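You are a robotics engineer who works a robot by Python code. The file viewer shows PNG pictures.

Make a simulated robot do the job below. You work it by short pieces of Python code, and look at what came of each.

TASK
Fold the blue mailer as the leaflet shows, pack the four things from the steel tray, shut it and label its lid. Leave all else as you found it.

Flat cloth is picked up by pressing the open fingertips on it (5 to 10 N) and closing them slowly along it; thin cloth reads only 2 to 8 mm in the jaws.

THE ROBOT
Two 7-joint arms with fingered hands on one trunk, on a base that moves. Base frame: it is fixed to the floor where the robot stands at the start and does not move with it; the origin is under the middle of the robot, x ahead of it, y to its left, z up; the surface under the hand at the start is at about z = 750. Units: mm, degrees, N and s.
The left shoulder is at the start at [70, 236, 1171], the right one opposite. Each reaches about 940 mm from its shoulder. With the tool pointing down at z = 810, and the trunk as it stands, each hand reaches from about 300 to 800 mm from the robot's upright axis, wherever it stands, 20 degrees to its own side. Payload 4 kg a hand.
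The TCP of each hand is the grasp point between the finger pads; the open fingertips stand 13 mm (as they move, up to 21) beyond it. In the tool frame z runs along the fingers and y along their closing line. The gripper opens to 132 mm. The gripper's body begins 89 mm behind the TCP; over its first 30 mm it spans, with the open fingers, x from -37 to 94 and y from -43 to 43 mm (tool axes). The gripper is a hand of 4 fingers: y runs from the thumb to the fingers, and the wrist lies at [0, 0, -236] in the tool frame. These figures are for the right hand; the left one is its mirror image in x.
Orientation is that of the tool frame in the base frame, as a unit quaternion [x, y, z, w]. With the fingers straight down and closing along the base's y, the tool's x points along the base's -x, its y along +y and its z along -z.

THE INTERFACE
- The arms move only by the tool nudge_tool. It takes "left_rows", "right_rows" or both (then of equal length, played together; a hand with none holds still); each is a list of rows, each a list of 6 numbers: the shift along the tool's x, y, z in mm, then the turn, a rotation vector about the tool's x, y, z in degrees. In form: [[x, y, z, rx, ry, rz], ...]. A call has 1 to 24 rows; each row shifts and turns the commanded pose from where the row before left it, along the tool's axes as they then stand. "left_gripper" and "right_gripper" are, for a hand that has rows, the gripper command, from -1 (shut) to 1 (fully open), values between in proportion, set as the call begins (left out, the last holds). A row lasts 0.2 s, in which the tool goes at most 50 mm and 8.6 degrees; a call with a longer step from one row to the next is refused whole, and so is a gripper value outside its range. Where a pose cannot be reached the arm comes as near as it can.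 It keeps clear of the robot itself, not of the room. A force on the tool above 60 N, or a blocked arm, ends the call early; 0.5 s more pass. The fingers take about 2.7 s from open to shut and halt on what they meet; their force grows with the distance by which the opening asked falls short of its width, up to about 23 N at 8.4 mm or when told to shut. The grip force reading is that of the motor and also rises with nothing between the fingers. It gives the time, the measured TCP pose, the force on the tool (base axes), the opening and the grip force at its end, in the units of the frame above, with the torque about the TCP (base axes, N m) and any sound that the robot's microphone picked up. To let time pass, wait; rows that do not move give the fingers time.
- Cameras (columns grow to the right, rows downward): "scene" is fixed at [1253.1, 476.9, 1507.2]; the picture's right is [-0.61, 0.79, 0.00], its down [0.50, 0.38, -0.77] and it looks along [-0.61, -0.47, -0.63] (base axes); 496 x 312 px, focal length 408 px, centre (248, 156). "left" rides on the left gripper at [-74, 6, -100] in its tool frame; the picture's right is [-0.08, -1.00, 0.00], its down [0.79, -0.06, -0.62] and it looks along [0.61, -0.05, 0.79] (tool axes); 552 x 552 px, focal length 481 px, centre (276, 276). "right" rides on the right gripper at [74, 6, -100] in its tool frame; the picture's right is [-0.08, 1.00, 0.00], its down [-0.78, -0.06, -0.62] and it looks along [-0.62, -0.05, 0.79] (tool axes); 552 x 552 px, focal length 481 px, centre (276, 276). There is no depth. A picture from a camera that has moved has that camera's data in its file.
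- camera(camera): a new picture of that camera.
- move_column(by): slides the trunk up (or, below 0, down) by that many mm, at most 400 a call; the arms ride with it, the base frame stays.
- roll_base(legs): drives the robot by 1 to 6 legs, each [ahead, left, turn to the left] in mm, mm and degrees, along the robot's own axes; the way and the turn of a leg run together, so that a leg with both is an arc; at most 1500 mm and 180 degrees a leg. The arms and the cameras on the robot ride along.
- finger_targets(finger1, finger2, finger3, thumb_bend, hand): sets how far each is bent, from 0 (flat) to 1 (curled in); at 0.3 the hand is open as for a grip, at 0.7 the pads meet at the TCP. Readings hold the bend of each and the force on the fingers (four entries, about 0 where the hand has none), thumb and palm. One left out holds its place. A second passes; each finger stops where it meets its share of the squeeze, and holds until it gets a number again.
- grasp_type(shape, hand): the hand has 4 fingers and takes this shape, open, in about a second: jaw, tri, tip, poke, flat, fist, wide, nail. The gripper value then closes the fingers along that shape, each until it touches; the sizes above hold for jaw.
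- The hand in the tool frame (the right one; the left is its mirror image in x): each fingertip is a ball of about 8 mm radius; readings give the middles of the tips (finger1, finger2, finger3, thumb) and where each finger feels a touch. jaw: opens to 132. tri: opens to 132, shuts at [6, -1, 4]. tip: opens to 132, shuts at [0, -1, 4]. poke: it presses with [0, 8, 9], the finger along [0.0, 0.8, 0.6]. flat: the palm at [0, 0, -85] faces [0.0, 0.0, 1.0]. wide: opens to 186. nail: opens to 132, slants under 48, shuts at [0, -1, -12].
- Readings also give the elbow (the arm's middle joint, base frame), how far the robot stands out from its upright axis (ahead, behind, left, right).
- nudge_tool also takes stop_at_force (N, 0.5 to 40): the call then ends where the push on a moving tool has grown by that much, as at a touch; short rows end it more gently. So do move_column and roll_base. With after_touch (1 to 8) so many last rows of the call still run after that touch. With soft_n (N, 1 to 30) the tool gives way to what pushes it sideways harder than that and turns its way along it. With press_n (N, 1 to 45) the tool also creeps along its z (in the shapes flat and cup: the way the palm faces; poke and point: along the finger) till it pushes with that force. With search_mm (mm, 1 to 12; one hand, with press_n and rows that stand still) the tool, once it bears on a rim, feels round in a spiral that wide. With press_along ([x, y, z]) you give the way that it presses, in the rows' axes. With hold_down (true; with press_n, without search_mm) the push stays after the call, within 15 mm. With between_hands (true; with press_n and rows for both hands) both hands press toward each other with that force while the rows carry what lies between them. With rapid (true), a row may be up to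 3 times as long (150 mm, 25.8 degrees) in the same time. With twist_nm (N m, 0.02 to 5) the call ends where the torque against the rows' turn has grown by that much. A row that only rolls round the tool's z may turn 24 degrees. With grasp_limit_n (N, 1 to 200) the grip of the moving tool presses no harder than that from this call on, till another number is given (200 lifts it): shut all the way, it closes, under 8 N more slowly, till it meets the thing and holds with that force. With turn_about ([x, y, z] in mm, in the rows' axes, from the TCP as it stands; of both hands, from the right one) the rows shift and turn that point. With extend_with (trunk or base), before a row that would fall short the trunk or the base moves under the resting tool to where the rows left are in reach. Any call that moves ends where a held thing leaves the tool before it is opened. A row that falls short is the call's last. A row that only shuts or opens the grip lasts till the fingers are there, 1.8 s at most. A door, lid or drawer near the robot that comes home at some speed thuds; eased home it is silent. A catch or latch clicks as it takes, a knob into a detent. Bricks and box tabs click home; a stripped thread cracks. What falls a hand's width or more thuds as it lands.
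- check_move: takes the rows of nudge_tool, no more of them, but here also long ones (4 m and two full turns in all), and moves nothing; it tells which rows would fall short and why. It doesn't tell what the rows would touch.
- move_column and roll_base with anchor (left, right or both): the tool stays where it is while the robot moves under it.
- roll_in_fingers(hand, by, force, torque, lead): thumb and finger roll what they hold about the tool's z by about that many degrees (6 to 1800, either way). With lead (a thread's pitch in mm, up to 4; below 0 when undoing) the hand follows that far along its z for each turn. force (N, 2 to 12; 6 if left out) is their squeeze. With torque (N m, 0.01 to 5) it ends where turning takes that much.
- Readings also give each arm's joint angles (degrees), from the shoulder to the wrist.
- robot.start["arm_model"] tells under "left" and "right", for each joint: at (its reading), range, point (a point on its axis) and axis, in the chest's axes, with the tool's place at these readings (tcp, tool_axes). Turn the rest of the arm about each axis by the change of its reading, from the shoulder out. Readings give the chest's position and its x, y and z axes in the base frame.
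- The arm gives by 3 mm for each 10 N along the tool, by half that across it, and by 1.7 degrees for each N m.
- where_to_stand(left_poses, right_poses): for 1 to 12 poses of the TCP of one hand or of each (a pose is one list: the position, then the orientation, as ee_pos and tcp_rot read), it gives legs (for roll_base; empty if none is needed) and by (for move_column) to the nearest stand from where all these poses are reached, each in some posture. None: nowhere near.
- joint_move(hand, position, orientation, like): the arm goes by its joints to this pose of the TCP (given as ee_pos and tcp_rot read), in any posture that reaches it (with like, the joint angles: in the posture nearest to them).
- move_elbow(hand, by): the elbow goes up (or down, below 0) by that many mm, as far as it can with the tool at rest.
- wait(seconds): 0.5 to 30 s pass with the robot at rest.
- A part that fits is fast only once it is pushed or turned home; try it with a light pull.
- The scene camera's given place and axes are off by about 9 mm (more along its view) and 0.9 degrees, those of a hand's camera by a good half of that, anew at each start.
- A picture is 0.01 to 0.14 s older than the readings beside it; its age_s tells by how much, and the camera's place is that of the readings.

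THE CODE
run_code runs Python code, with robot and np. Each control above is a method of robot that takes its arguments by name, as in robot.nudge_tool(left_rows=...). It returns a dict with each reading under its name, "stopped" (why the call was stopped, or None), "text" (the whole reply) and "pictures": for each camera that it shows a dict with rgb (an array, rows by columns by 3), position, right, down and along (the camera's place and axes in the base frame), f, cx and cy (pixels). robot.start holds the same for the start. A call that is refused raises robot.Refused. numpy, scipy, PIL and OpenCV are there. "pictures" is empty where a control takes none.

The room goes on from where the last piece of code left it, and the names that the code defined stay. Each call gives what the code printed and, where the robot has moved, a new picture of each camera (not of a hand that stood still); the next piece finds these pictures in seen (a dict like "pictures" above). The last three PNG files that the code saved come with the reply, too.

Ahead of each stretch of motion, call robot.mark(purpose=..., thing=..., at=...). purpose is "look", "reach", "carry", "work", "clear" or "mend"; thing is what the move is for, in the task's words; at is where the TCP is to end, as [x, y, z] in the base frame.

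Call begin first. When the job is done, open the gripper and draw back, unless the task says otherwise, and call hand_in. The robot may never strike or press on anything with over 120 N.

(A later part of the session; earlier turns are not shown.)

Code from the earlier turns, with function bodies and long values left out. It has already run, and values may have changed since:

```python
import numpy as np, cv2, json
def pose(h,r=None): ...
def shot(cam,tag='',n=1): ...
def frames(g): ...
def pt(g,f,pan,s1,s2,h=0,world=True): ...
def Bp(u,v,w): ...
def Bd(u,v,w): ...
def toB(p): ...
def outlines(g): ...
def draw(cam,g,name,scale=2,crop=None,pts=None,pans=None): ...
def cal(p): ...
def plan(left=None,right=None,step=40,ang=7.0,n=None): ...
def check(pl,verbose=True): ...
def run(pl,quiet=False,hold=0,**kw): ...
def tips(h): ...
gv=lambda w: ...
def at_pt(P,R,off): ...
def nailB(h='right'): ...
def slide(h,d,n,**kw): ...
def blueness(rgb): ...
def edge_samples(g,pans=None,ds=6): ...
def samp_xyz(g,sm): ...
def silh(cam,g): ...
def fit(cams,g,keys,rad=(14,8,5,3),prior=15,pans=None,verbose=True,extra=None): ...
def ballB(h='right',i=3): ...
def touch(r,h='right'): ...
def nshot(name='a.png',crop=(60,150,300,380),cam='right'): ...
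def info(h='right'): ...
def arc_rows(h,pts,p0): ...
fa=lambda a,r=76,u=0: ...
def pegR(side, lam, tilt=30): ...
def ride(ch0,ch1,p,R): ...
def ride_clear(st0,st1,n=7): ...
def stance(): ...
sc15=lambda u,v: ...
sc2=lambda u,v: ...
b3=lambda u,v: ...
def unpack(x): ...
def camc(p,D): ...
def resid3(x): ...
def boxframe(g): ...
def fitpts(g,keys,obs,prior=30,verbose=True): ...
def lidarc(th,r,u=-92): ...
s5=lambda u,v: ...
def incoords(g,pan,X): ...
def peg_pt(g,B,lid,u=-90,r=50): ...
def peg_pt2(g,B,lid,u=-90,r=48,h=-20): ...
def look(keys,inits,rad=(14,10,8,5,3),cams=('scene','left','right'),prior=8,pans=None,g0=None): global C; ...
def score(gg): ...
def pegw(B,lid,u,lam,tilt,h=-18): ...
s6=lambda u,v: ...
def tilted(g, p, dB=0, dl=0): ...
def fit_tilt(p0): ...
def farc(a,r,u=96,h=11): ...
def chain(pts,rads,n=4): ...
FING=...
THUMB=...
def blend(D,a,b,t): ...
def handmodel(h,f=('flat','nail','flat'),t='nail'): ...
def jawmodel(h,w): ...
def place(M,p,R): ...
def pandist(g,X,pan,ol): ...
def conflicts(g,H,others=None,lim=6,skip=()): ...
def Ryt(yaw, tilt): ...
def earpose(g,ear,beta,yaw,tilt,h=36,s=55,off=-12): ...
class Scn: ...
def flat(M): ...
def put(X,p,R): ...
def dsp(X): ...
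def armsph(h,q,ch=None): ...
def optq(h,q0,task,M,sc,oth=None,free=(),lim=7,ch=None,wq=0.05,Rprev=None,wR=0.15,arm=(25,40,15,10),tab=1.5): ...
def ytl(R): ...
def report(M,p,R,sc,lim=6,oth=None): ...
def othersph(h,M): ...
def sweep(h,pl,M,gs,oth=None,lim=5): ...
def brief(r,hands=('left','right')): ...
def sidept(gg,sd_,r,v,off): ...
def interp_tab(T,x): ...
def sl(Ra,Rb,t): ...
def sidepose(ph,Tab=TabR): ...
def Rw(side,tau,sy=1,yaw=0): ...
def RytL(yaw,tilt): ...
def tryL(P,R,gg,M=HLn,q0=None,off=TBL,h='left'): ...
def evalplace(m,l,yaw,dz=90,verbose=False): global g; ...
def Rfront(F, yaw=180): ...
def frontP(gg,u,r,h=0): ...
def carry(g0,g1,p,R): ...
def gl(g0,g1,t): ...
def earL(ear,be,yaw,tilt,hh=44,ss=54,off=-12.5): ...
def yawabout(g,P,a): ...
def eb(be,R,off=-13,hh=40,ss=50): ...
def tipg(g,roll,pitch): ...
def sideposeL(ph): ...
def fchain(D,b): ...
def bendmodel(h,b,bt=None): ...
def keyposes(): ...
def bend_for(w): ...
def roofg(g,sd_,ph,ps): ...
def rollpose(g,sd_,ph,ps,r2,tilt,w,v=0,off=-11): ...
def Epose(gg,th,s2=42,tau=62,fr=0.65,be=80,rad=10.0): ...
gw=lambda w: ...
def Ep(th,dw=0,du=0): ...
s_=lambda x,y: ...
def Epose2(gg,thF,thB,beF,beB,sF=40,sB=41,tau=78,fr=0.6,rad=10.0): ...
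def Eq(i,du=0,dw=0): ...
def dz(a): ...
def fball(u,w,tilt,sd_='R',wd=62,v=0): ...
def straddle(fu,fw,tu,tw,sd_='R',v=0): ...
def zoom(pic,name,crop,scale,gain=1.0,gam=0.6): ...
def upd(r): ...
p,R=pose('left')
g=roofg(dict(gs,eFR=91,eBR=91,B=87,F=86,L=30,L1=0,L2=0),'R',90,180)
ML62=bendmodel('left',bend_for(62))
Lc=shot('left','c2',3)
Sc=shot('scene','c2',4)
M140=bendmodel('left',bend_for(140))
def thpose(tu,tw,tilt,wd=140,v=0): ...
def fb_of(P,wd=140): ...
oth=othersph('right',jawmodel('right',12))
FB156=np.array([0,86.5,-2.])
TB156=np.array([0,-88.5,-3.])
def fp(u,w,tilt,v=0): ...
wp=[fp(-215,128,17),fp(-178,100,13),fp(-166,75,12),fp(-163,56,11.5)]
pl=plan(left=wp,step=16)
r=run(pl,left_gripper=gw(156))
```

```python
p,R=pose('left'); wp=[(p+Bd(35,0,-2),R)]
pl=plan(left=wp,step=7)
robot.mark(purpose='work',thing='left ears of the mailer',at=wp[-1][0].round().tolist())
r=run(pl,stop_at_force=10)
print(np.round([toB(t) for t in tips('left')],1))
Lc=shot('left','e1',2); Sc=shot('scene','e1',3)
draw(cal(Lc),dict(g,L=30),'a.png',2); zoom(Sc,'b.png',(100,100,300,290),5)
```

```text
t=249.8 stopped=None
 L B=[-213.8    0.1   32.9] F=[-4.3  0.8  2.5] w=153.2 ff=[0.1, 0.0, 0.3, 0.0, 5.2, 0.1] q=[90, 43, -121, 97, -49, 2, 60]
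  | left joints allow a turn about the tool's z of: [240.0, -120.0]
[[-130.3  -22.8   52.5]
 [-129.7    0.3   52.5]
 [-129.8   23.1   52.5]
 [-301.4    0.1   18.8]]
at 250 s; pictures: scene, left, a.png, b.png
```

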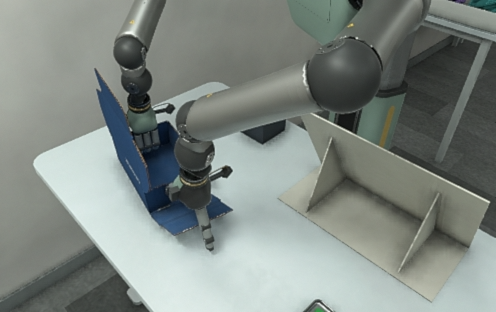

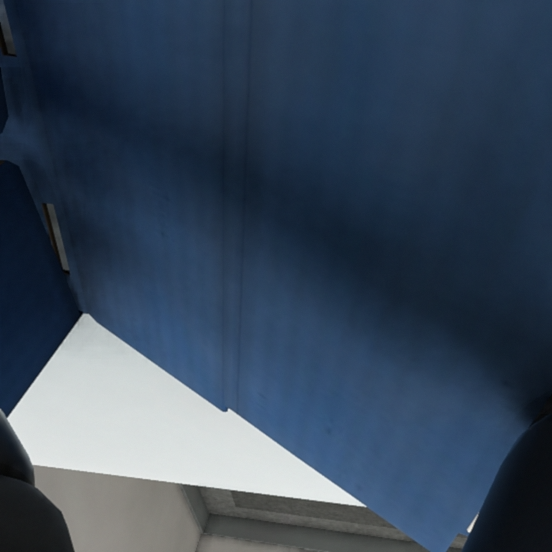

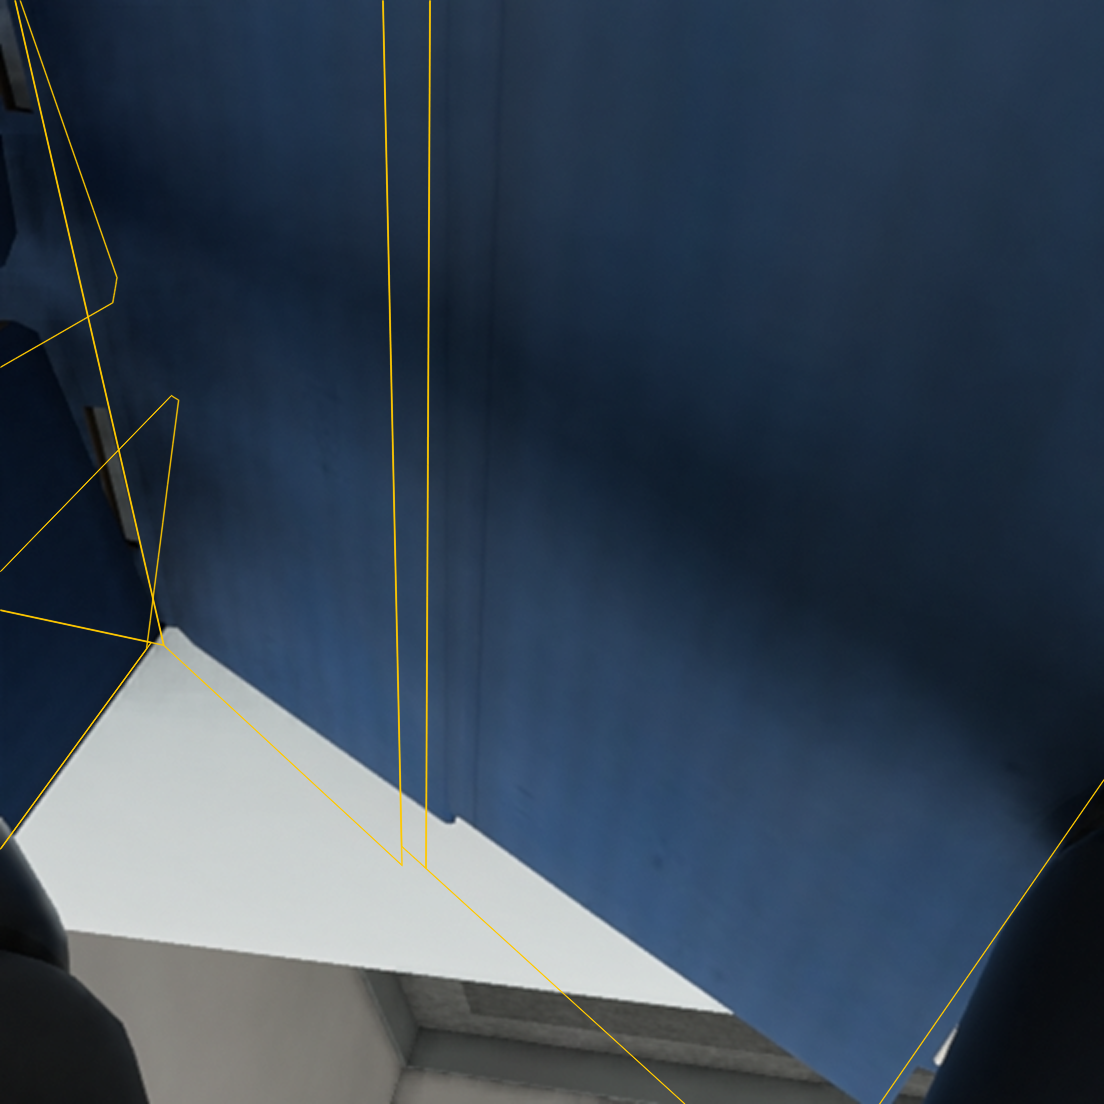

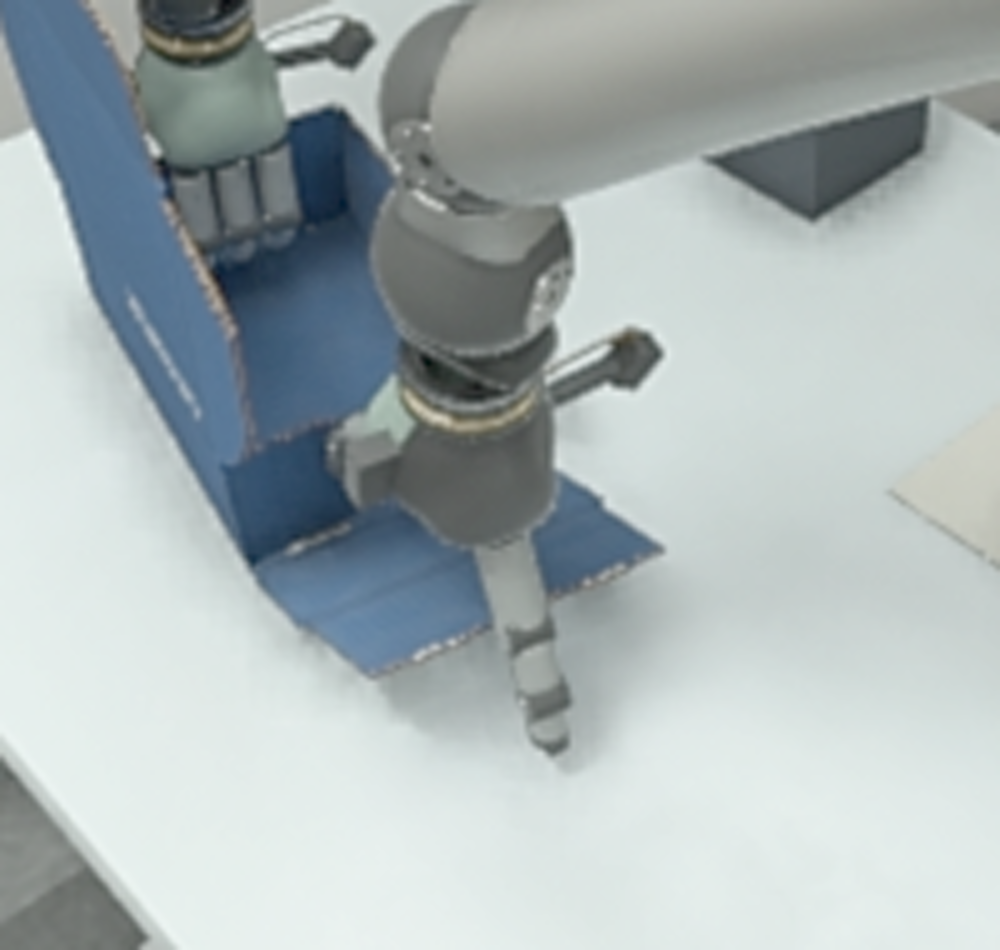

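```python
g2=fitpts(dict(g,L=23),['L','L1'],[(cal(Lc),'L','b','Hs',(226,411)),(cal(Sc),'L2','bi','Hi',(174.6,235)),(cal(Sc),'L2','-bi','Hi',(232.5,209.6))])
p,R=pose('left')
wp=[(p+Bd(3,0,10),R),(p+Bd(9,0,21),R),(p+Bd(22,0,41),R),(p+Bd(34,0,54),R)]
pl=plan(left=wp,step=9)
robot.mark(purpose='work',thing='left side wall of the mailer',at=wp[-1][0].round().tolist())
r=run(pl,stop_at_force=10)
print(np.round([toB(t) for t in tips('left')],1))
Lc=shot('left','e2',2); Sc=shot('scene','e2',3)
draw(cal(Sc),dict(g,L=45,eFL=88,eBL=88),'b.png',5,(100,100,300,290))
```

```text
{'L': (20.6, 0.7), 'L1': (9.0, 1.6)} rms 1.35
t=252.8 stopped=None
 L B=[-175.7   -0.6   87.2] F=[-1.5  0.3  0.8] w=156.6 ff=[0.1, 0.0, 0.0, 0.0, 1.4, 0.1] q=[94, 40, -118, 101, -54, 3, 67]
  | left joints allow a turn about the tool's z of: [250.0, -110.0]
[[ -92.2  -23.5  106.7]
 [ -91.6   -0.4  106.7]
 [ -92.7   22.8  105.9]
 [-263.2   -0.4   73.4]]
at 253 s; pictures: scene, left, b.png
```

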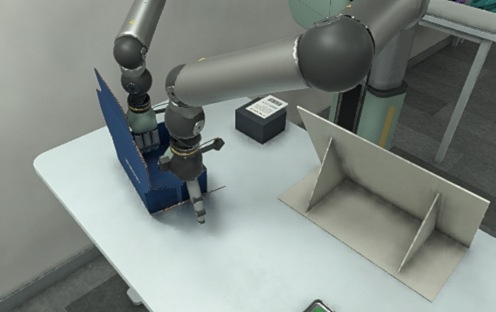

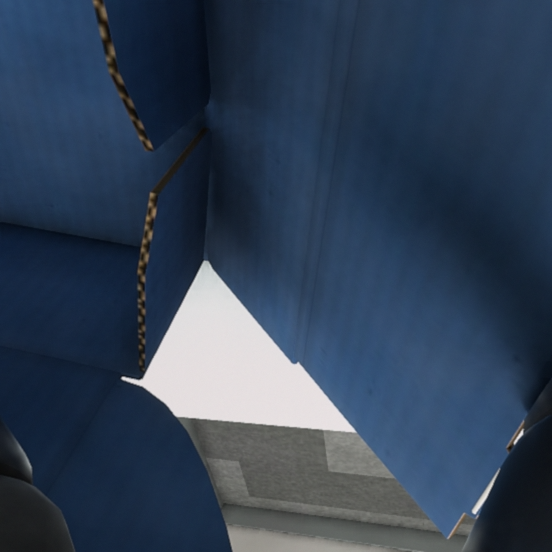

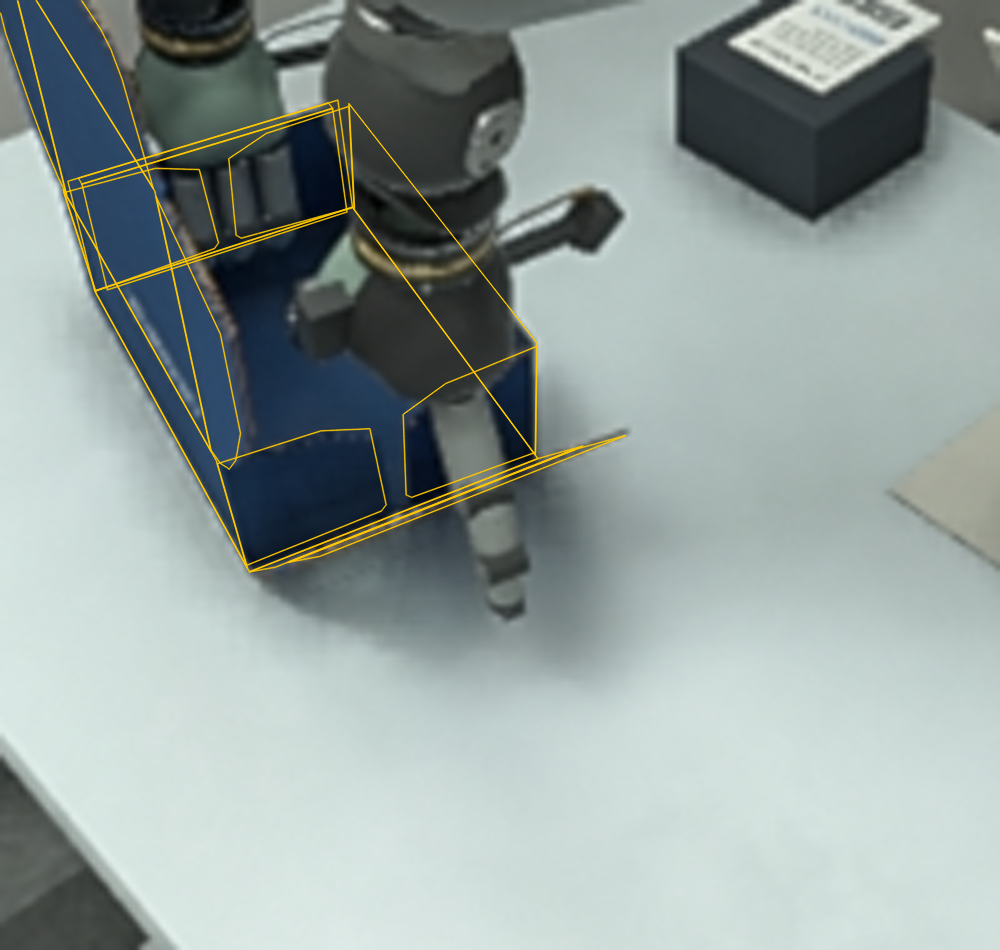

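```python
g.update(L=43,eFL=87,eBL=87)
def tp(u,w,tilt,v=0): return (Bp(u,v,w),Ryt(-90,tilt))
wp=[tp(-186,108,14),tp(-218,126,17),tp(-280,130,20),tp(-318,120,22),tp(-328,100,22),fball(-282,84,22,'L')]
pl=plan(left=wp,step=20); check(pl)
n=len(pl['left'])
for i,(p,R) in enumerate(pl['left']):
    wd=max(62,156-49*0.2*(i+0.3)); rr=report(bendmodel('left',bend_for(wd)),p,R,Scn(dict(g,L=44)),6)
    if rr: print(i,wd,rr)
robot.mark(purpose='reach',thing='left side wall of the mailer',at=wp[-1][0].round().tolist())
r=run(pl,left_gripper=gw(62))
print(np.round([toB(t) for t in tips('left')],1))
Lc=shot('left','e3',2); Sc=shot('scene','e3',3)
draw(cal(Lc),dict(g,L=40),'a.png',2);draw(cal(Sc),dict(g,L=40),'b.png',5,(100,100,300,290))
```

```text
n 11 | every row is in reach
   left err 0.0 q [  89.   63. -117.   96.  -49.   14.   41.] clear wall/stand/disp/table [635. 169. 306. 119.]
t=255.7 stopped=None
 L B=[-320.5    0.6   76. ] F=[ 0.4 -0.6 -0.8] w=67.2 ff=[0.0, 0.1, 0.1, 0.0, 0.1, 0.0] q=[95, 63, -123, 98, -47, 15, 43]
  | left joints allow a turn about the tool's z of: [220.0, -130.0]
[[-281.2  -22.5   85.6]
 [-282.7    0.1   86.4]
 [-282.7   23.7   86.5]
 [-360.3    0.9   55.7]]
at 256 s; pictures: scene, left, a.png, b.png
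```

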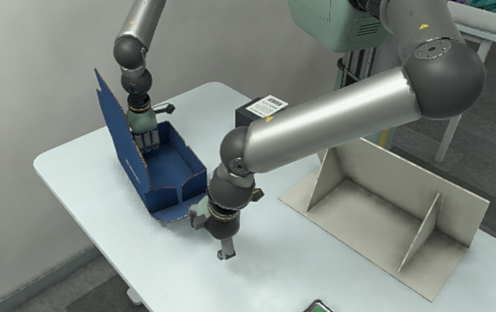

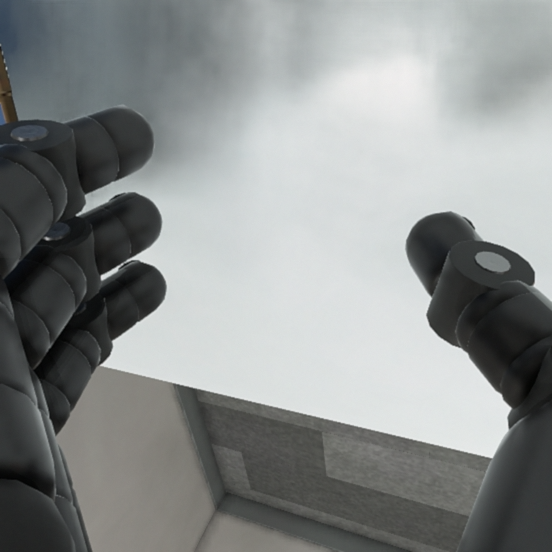

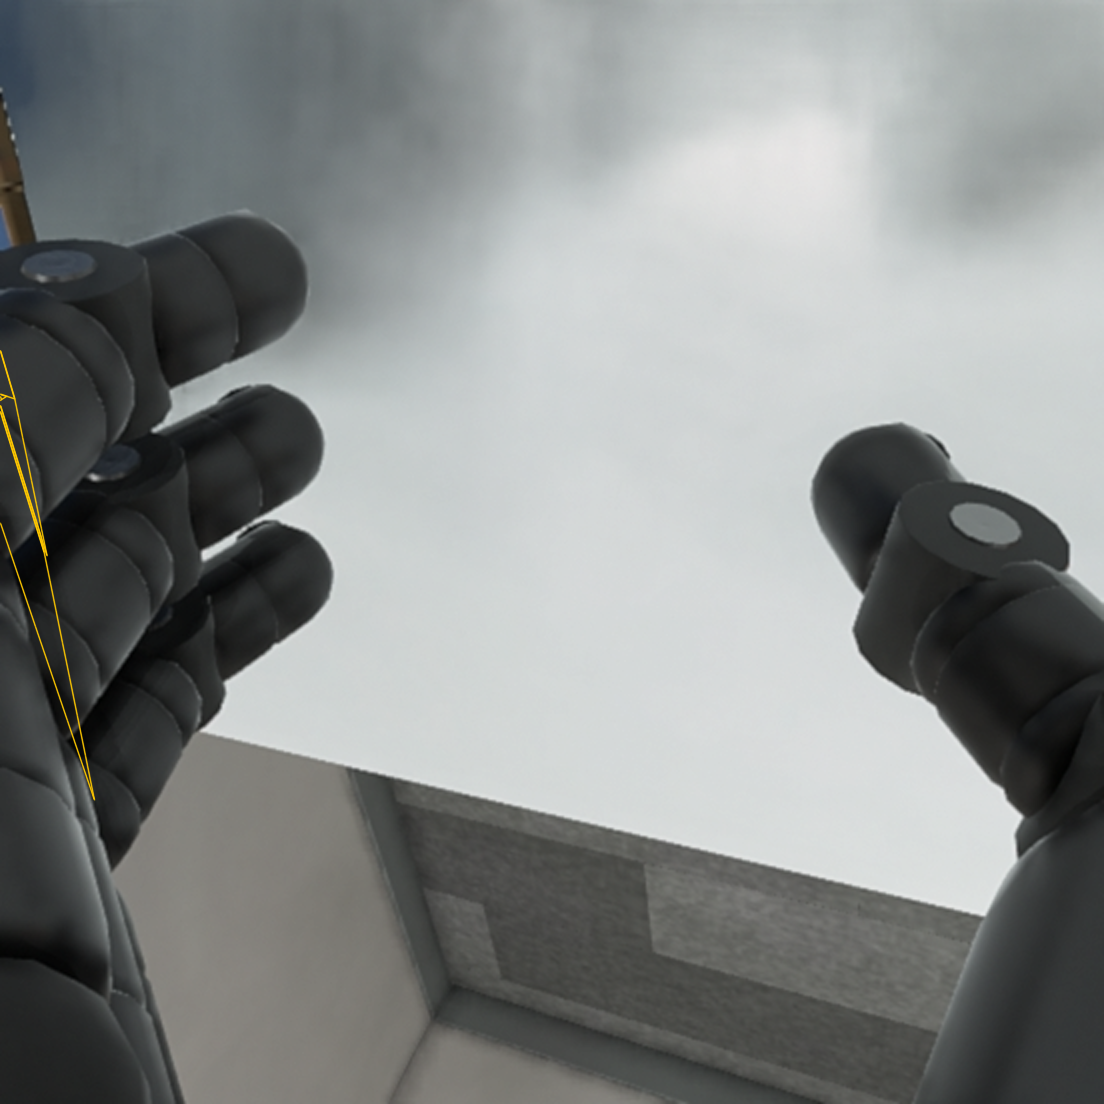

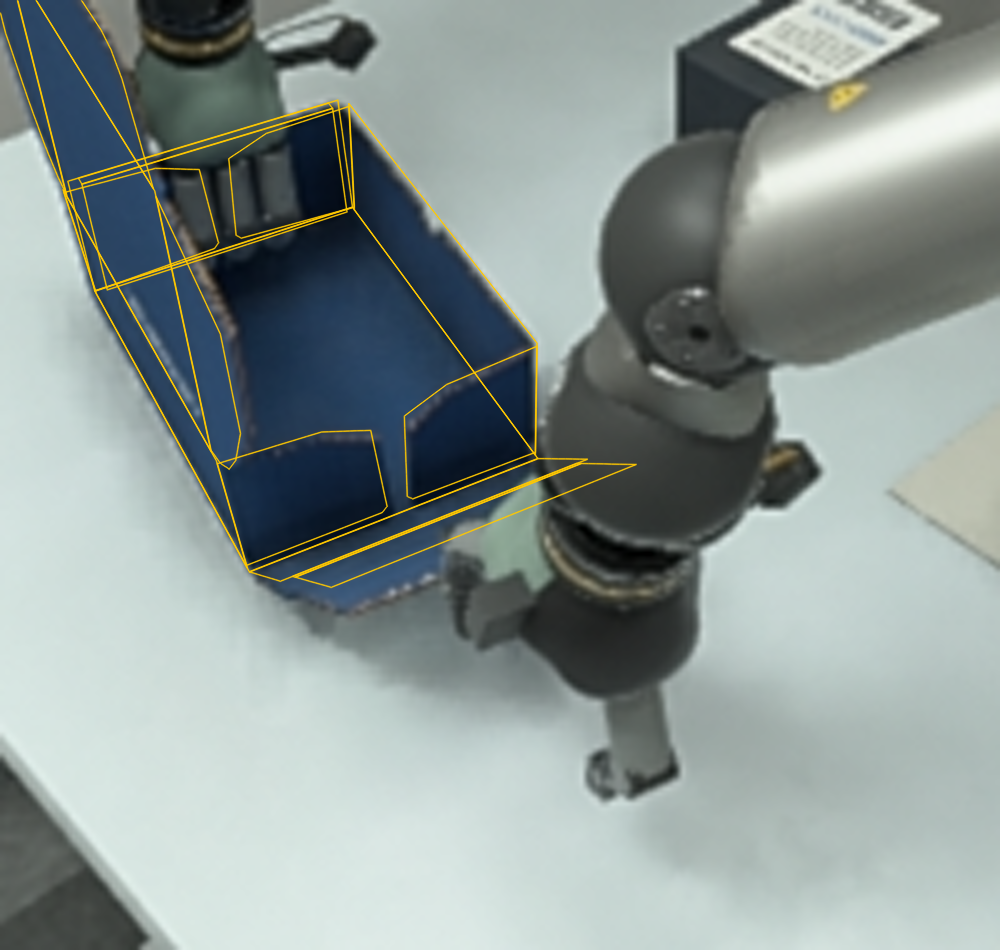

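```python
g2=fitpts(dict(g,L=35),['L'],[(cal(Sc),'L2','bi','Hi',(100+343/5,100+613/5))])
g['L']=g2['L']
print(np.round(fchain(FING,bend_for(66)),1))
for ph in [35,40,45,50,60,70,80,90]:
    print(ph,toB(pt(dict(g,L=ph),frames(dict(g,L=ph)),'L2',0,g['Hi'])).round(),end=' ')
print()
path=[(279,72,22),(271,75,22),(262,85,22),(252,96,22),(240,105,22),(216,119,23),(188,132,23),(160,138,24),(135,141,24)]
M66=bendmodel('left',bend_for(66))
for u,w,t in path:
    P=fball(-u,w,t,'L',66)
    # wall angle at which it just touches
    for ph in np.arange(30,110,1.):
        gg=dict(g,L=ph); sc=Scn(gg,['L','L2']); X=put(flat(M66)[0],*P); D=sc.d(X).min(1)
        if D.min()>0: break
    k=D.argmin(); print((u,w),ph,flat(M66)[1][k],toB(X[k,:3]).round(),report(M66,*P,Scn(gg,['lid','wL','B','F','eBL','eFL']),12))
```

```text
{'L': (35.7, 0.6)} rms 0.44
[[ 41.    5. ]
 [ 46.  -16.5]
 [ 47.5 -45.5]
 [ 30.  -89. ]]
35 [-257.   -0.   92.] 40 [-249.   -0.  103.] 45 [-239.    0.  114.] 50 [-229.    0.  123.] 60 [-206.    0.  139.] 70 [-181.    0.  151.] 80 [-154.    0.  158.] 90 [-126.    0.  161.] 
(279, 72) 30.0 f1 [-280.  -23.   77.] {}
(271, 75) 32.0 f1 [-273.  -23.   86.] {}
(262, 85) 38.0 f1 [-264.  -23.   96.] {}
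(252, 96) 30.0 f1 [-252.  -23.   96.] {}
(240, 105) 30.0 f1 [-240.  -23.  105.] {}
(216, 119) 30.0 th [-294.    0.   87.] {}
(188, 132) 30.0 th [-266.    0.  100.] {}
(160, 138) 30.0 th [-237.   -0.  105.] {}
(135, 141) 30.0 th [-212.   -0.  108.] {}
at 256 s; pictures: none, as the robot has not moved
```

```python
path=[(278,73,22),(270,76,22),(261,84,22),(251,94,22),(239,105,22),(216,119,23),(188,132,23),(160,138,24),(135,141,24)]
wp=[fball(-u,w,t,'L',66) for u,w,t in path]
pl=plan(left=wp,step=11); check(pl)
robot.mark(purpose='work',thing='left side wall of the mailer',at=wp[-1][0].round().tolist())
r=run(pl)
print(np.round([toB(t) for t in tips('left')],1)); brief(r,['right'])
Lc=shot('left','e4',2); Sc=shot('scene','e4',3)
gg=roofg(g,'L',90,8)
draw(cal(Lc),gg,'a.png',2);draw(cal(Sc),gg,'b.png',5,(80,60,280,250))
```

```text
n 17 | every row is in reach
   left err 0.0 q [  92.   51. -109.  104.  -51.    9.   61.] clear wall/stand/disp/table [641. 166. 318. 109.]
t=259.6 stopped=None
 L B=[-177.     1.5  126. ] F=[-0.2  0.3 -0.8] w=61.9 ff=[0.0, 0.0, 0.6, 0.1, 0.1, 0.0] q=[96, 50, -116, 104, -47, 10, 62]
  | left joints allow a turn about the tool's z of: [240.0, -110.0]
[[-138.8  -21.5  137.5]
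 [-139.5    0.8  137.6]
 [-139.4   24.4  137.7]
 [-212.3    1.3  106.1]]
t=259.6 stopped=None
 R B=[120.2   4.1  16.7] F=[ 2.5 -1.1 19.2] w=12.5 ff=[6.6, 6.5, 6.1, 0.0, 22.3, 0.0] q=[81, 12, -112, 72, -72, -7, 54]
  | left joints allow a turn about the tool's z of: [240.0, -110.0]
at 260 s; pictures: scene, left, a.png, b.png
```

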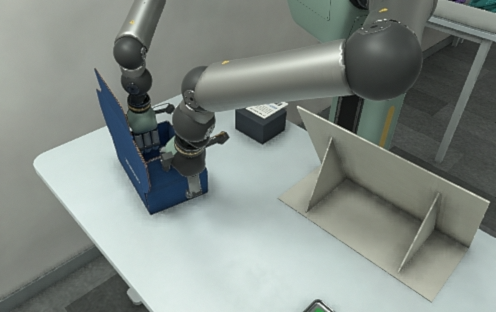

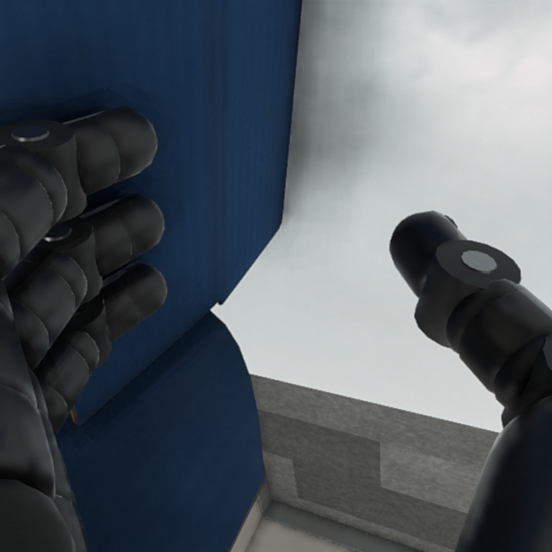

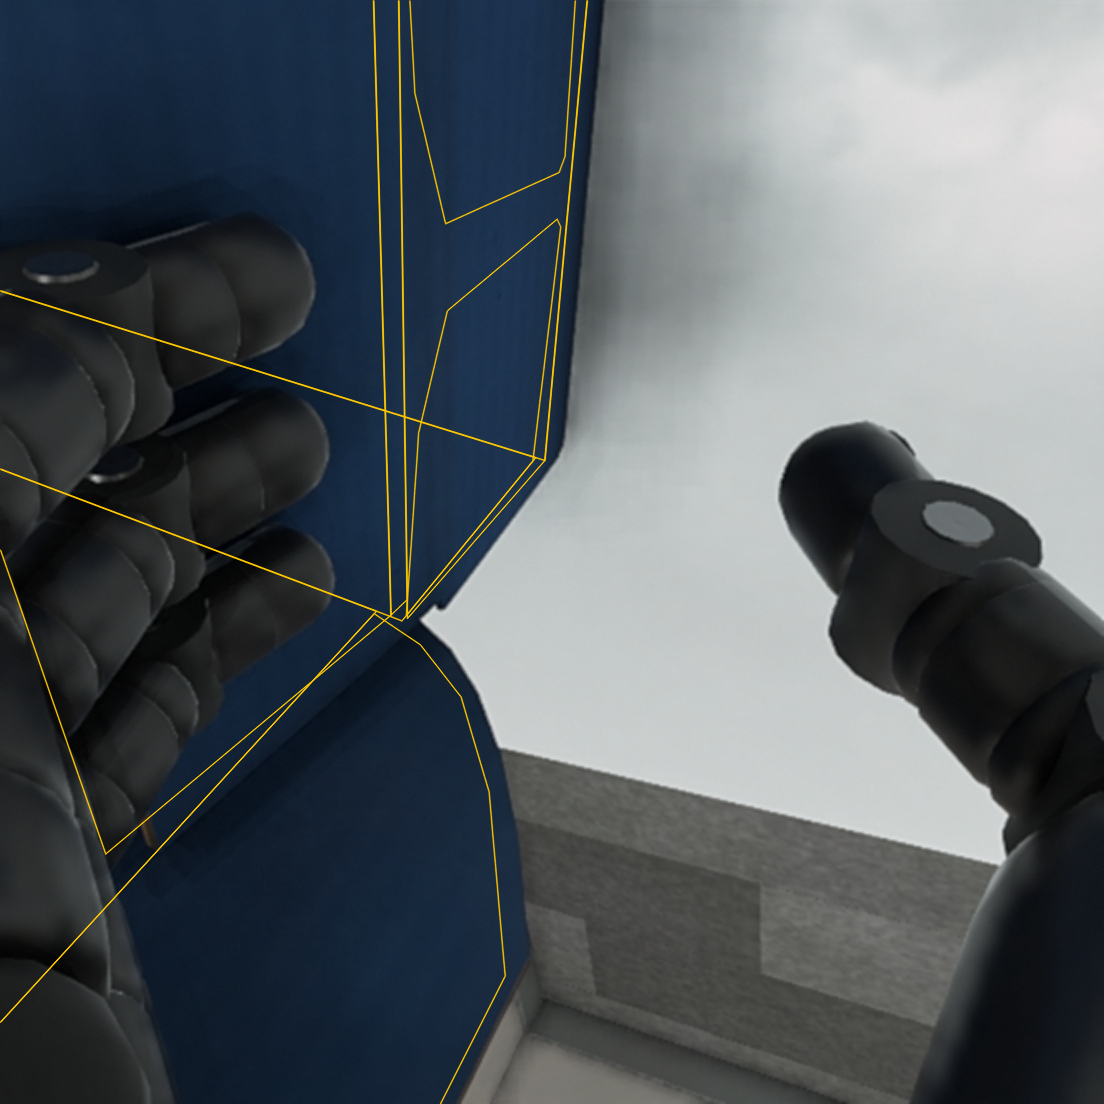

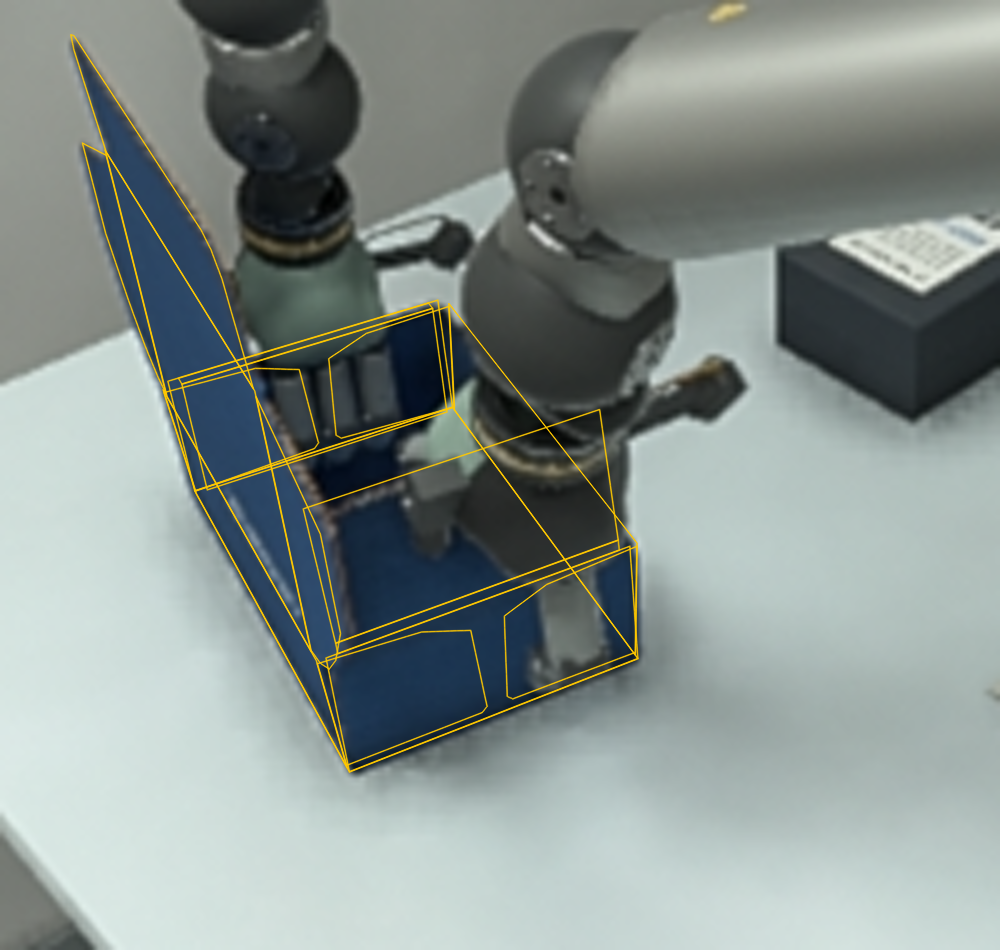

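```python
zoom(Lc,'a.png',(0,190,300,552),3,1.3,0.55); zoom(Sc,'b.png',(90,110,230,230),8,1.2,0.6)
print(outlines(g)['wL'])
```

```text
[(1, 0), (5, 15), (15, 31), (35, 48), (67.83010320989166, 67.63161562870806), (124.53475779616159, 67.63161562870806), (151.43546492196475, 0)]
at 260 s; pictures: a.png, b.png
```

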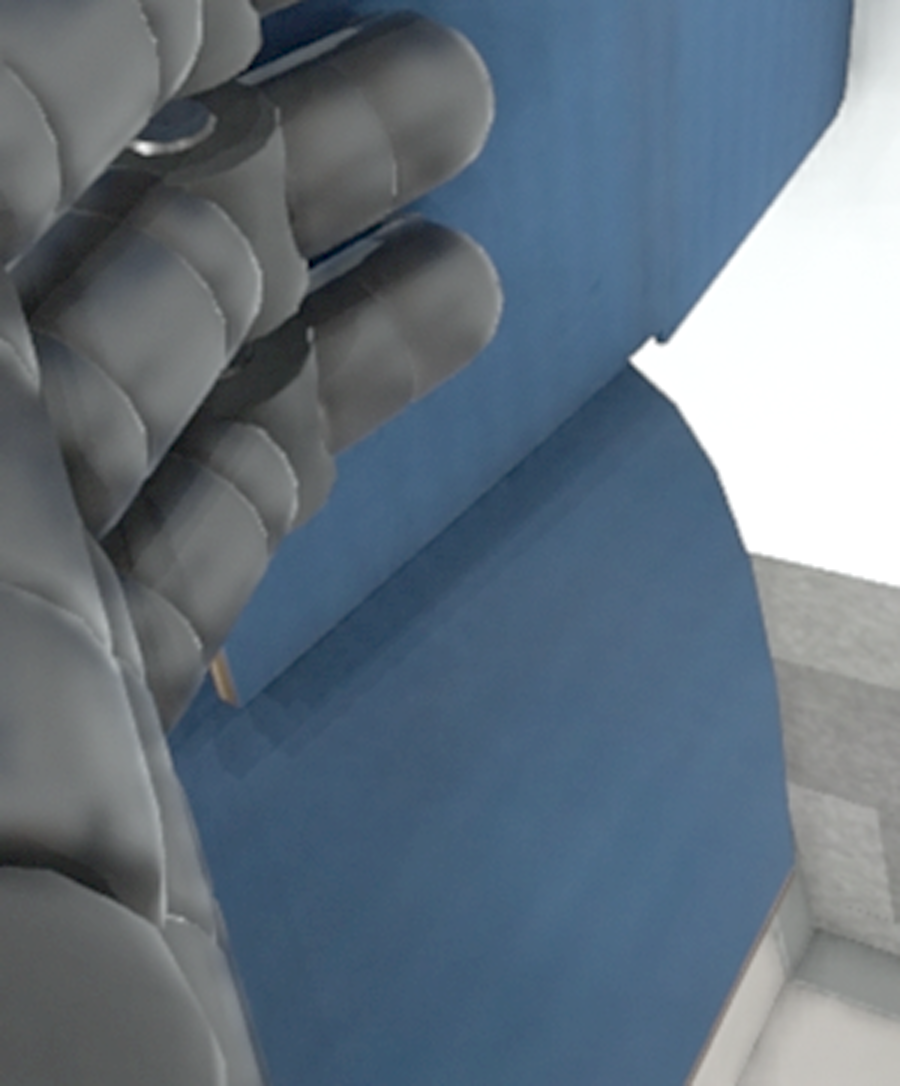

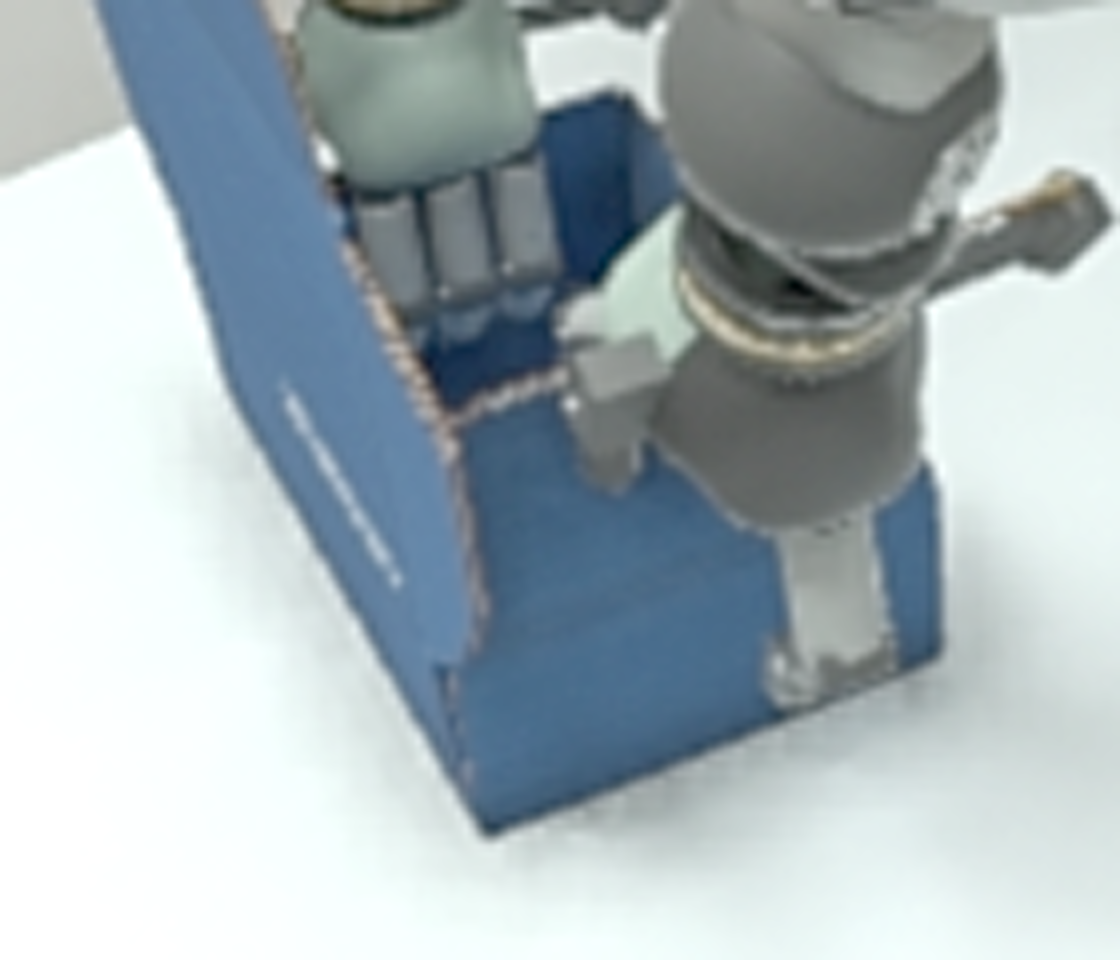

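```python
g0=dict(roofg(g,'L',89,3))
obs=[(cal(Lc),'L','b',0,(281,224)),(cal(Lc),'L','b','Hs',(221,304)),(cal(Lc),'L2','bi','Hi',(79,426)),(cal(Lc),'wL','w1','Lw',(264,476)),
     (cal(Sc),'L','b',0,(90+487/8,110+835/8)),(cal(Sc),'L','-b',0,(90+942/8,110+655/8)),(cal(Sc),'L','-b','Hs',(90+935/8,110+468/8))]
g2=fitpts(g0,['x','y','L','L1','lid'],obs)
print('shift in box axes',(boxframe(g)[1].T@np.array([g2['x']-g['x'],g2['y']-g['y'],0])).round(1))
for ps,r2,t in [(22,58,24),(45,56,24),(68,55,24),(92,54,22)]:
    P=rollpose(g,'L',91,ps,r2,t,62); print(ps,toB(P[0]+P[1]@np.r_[0,fchain(FING,bend_for(62))[0]]).round(),report(ML62,*P,Scn(roofg(g,'L',90,ps)),6,othersph('right',jawmodel('right',12))))
```

```text
{'x': (717.2, 1.0), 'y': (-193.7, 0.8), 'L': (86.5, 1.0), 'L1': (7.3, 2.2), 'lid': (6.8, 1.2)} rms 1.64
shift in box axes [-3.5 -5.6  0. ]
22 [-111.    0.  142.] {'f1/L2': -2, 'f2/L2': -2, 'f3/L2': -2}
45 [-89.  -0. 131.] {'f1/L2': -2, 'f2/L2': -2, 'f3/L2': -2}
68 [-73.   0. 114.] {'f1/L2': -1, 'f2/L2': -1, 'f3/L2': -1}
92 [-65.  -0.  91.] {'f1/L2': 0, 'f2/L2': 0, 'f3/L2': 0, 'th/L': 3, 'th/eFL': 5, 'th/eBL': 4}
at 260 s; pictures: none, as the robot has not moved
```

```python
d=Bd(-2,-3,0); g['x']+=d[0]; g['y']+=d[1]; g['lid']=5; g['L']=90; g['eFL']=g['eBL']=90
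wp=[rollpose(g,'L',91,22,58,24,62),rollpose(g,'L',91,45,56,24,62),rollpose(g,'L',90.5,68,55,24,62),rollpose(g,'L',90,92,54,22,62)]
pl=plan(left=wp,step=9); check(pl)
robot.mark(purpose='work',thing='left inner wall of the mailer',at=wp[-1][0].round().tolist())
r=run(pl)
print(np.round([toB(t) for t in tips('left')],1))
Lc=shot('left','e5',2); Sc=shot('scene','e5',3)
gg=roofg(g,'L',90,92)
draw(cal(Lc),gg,'a.png',2);zoom(Sc,'b.png',(90,100,230,230),8,1.2,0.6)
```

```text
n 11 | every row is in reach
   left err 0.0 q [  87.   39. -112.   98.  -47.    3.   66.] clear wall/stand/disp/table [573. 165. 262. 127.]
t=262.3 stopped=None
 L B=[-101.3   -3.    83.7] F=[1.3 0.5 1.8] w=62.7 ff=[0.3, 0.1, 1.2, 0.0, 0.1, 0.0] q=[91, 38, -117, 101, -44, 4, 69]
  | left joints allow a turn about the tool's z of: [250.0, -110.0]
[[ -62.8  -26.    94.1]
 [ -62.    -2.9   94.5]
 [ -62.8   19.9   94.1]
 [-137.1   -3.3   64.8]]
at 262 s; pictures: scene, left, a.png, b.png
```

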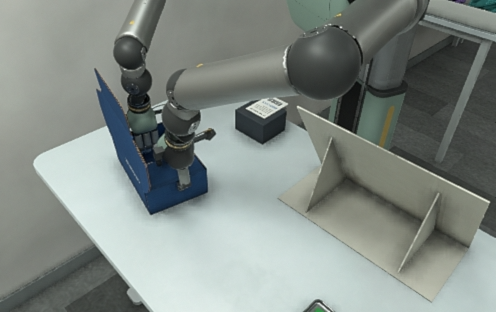

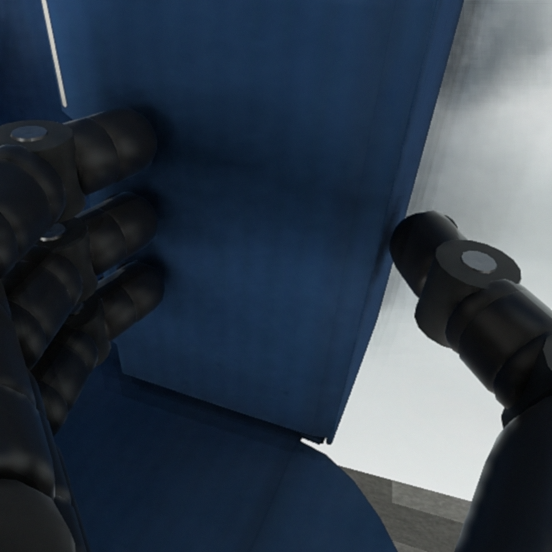

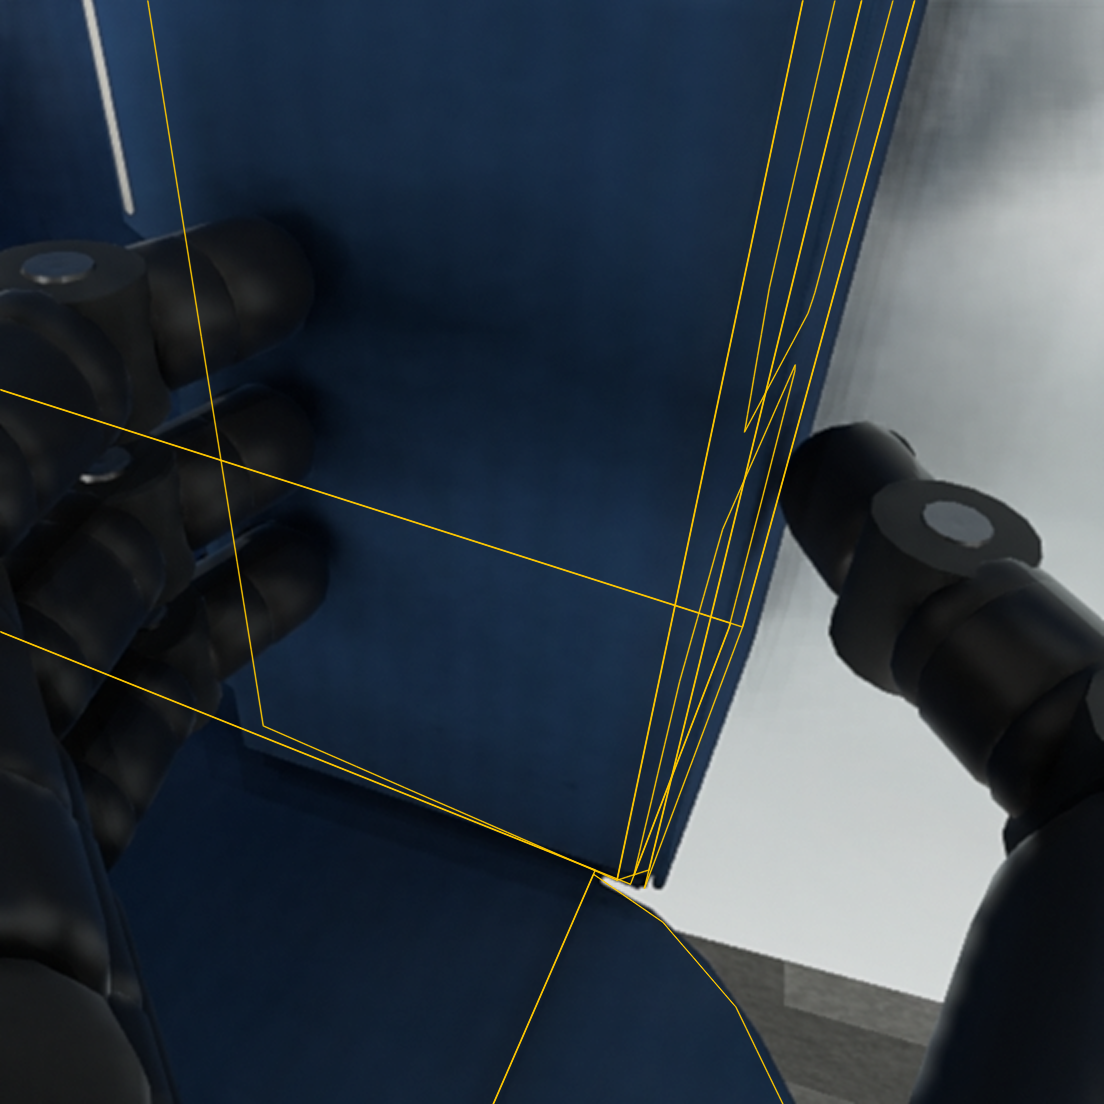

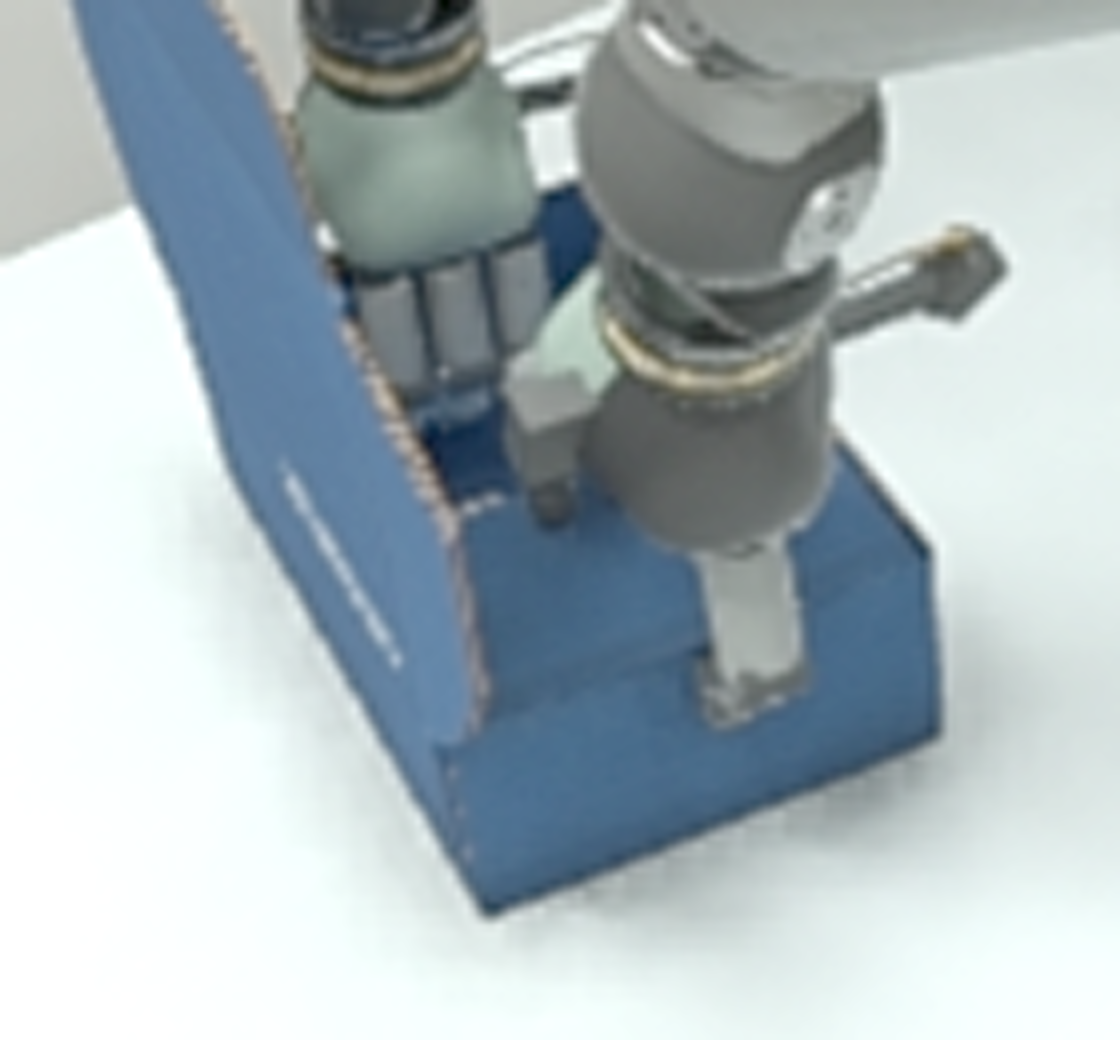

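```python
st=[straddle(*a,'L') for a in [(62,74,138,51),(59.5,57,138,48),(73.5,44,137.5,42),(86,32,135,34),(102,27,134.5,29)]]
robot.mark(purpose='work',thing='left inner wall of the mailer',at=st[-1][0][0].round().tolist())
pl=plan(left=[st[0][0],st[1][0]],step=8,ang=5); r=run(pl); print(np.round([toB(t) for t in tips('left')],1).tolist())
for P,w in st[2:]:
    F=np.linalg.norm(r['left_contact_force'])
    if F>10 or r['stopped']: print('halt',F); break
    pl=plan(left=[P],n=3); r=run(pl,left_gripper=gw(w)); print(w,np.round([toB(t) for t in tips('left')],1).tolist())
Lc=shot('left','e6',2); Sc=shot('scene','e6',3); Rc=shot('right','e6',2)
zoom(Lc,'a.png',(0,0,552,552),2,1.4,0.55);zoom(Sc,'b.png',(90,100,230,230),8,1.2,0.6)
```

```text
t=263.7 stopped=None
 L B=[-99.2   1.1  56.8] F=[1.4 0.3 1.5] w=61.3 ff=[0.6, 0.5, 1.0, 0.0, 0.0, 0.0] q=[92, 24, -119, 93, -56, 2, 76]
  | left joints allow a turn about the tool's z of: [260.0, -110.0]
[[-59.5, -22.2, 56.2], [-59.8, 1.2, 56.7], [-61.3, 23.4, 55.6], [-138.9, 1.0, 48.6]]
t=264.9 stopped=None
 L B=[-102.8    0.5   48.3] F=[ 0.5 -0.5  0.1] w=50.3 ff=[0.8, 0.9, 0.9, 0.1, 2.0, 0.0] q=[91, 21, -120, 90, -59, 2, 77]
  | left joints allow a turn about the tool's z of: [260.0, -100.0]
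45.83124237432848 [[-65.7, -22.4, 44.3], [-67.2, 1.6, 44.6], [-67.5, 24.3, 44.8], [-134.6, 0.7, 44.7]]
t=266.1 stopped=None
 L B=[-110.7   -0.1   33.7] F=[ 0.1 -0.6  2. ] w=37.5 ff=[0.7, 0.7, 0.9, 0.1, 1.0, 0.0] q=[90, 18, -121, 88, -61, 1, 78]
  | left joints allow a turn about the tool's z of: [260.0, -100.0]
30.840799340956917 [[-81.5, -22.3, 27.6], [-82.7, -0.0, 27.6], [-83.2, 22.9, 27.1], [-135.9, -1.0, 31.7]]
t=267.3 stopped=None
 L B=[-117.9   -0.7   31.6] F=[ 2.9 -1.   1.9] w=28.1 ff=[2.8, 2.9, 3.0, 0.0, 7.0, 0.0] q=[90, 17, -122, 87, -62, 1, 78]
  | left joints allow a turn about the tool's z of: [260.0, -100.0]
14.36148031032987 [[-95.2, -23.9, 24.7], [-95.3, -1.2, 24.9], [-96.3, 22.2, 25.3], [-135.4, -1.1, 31.5]]
at 267 s; pictures: scene, left, a.png, b.png
```

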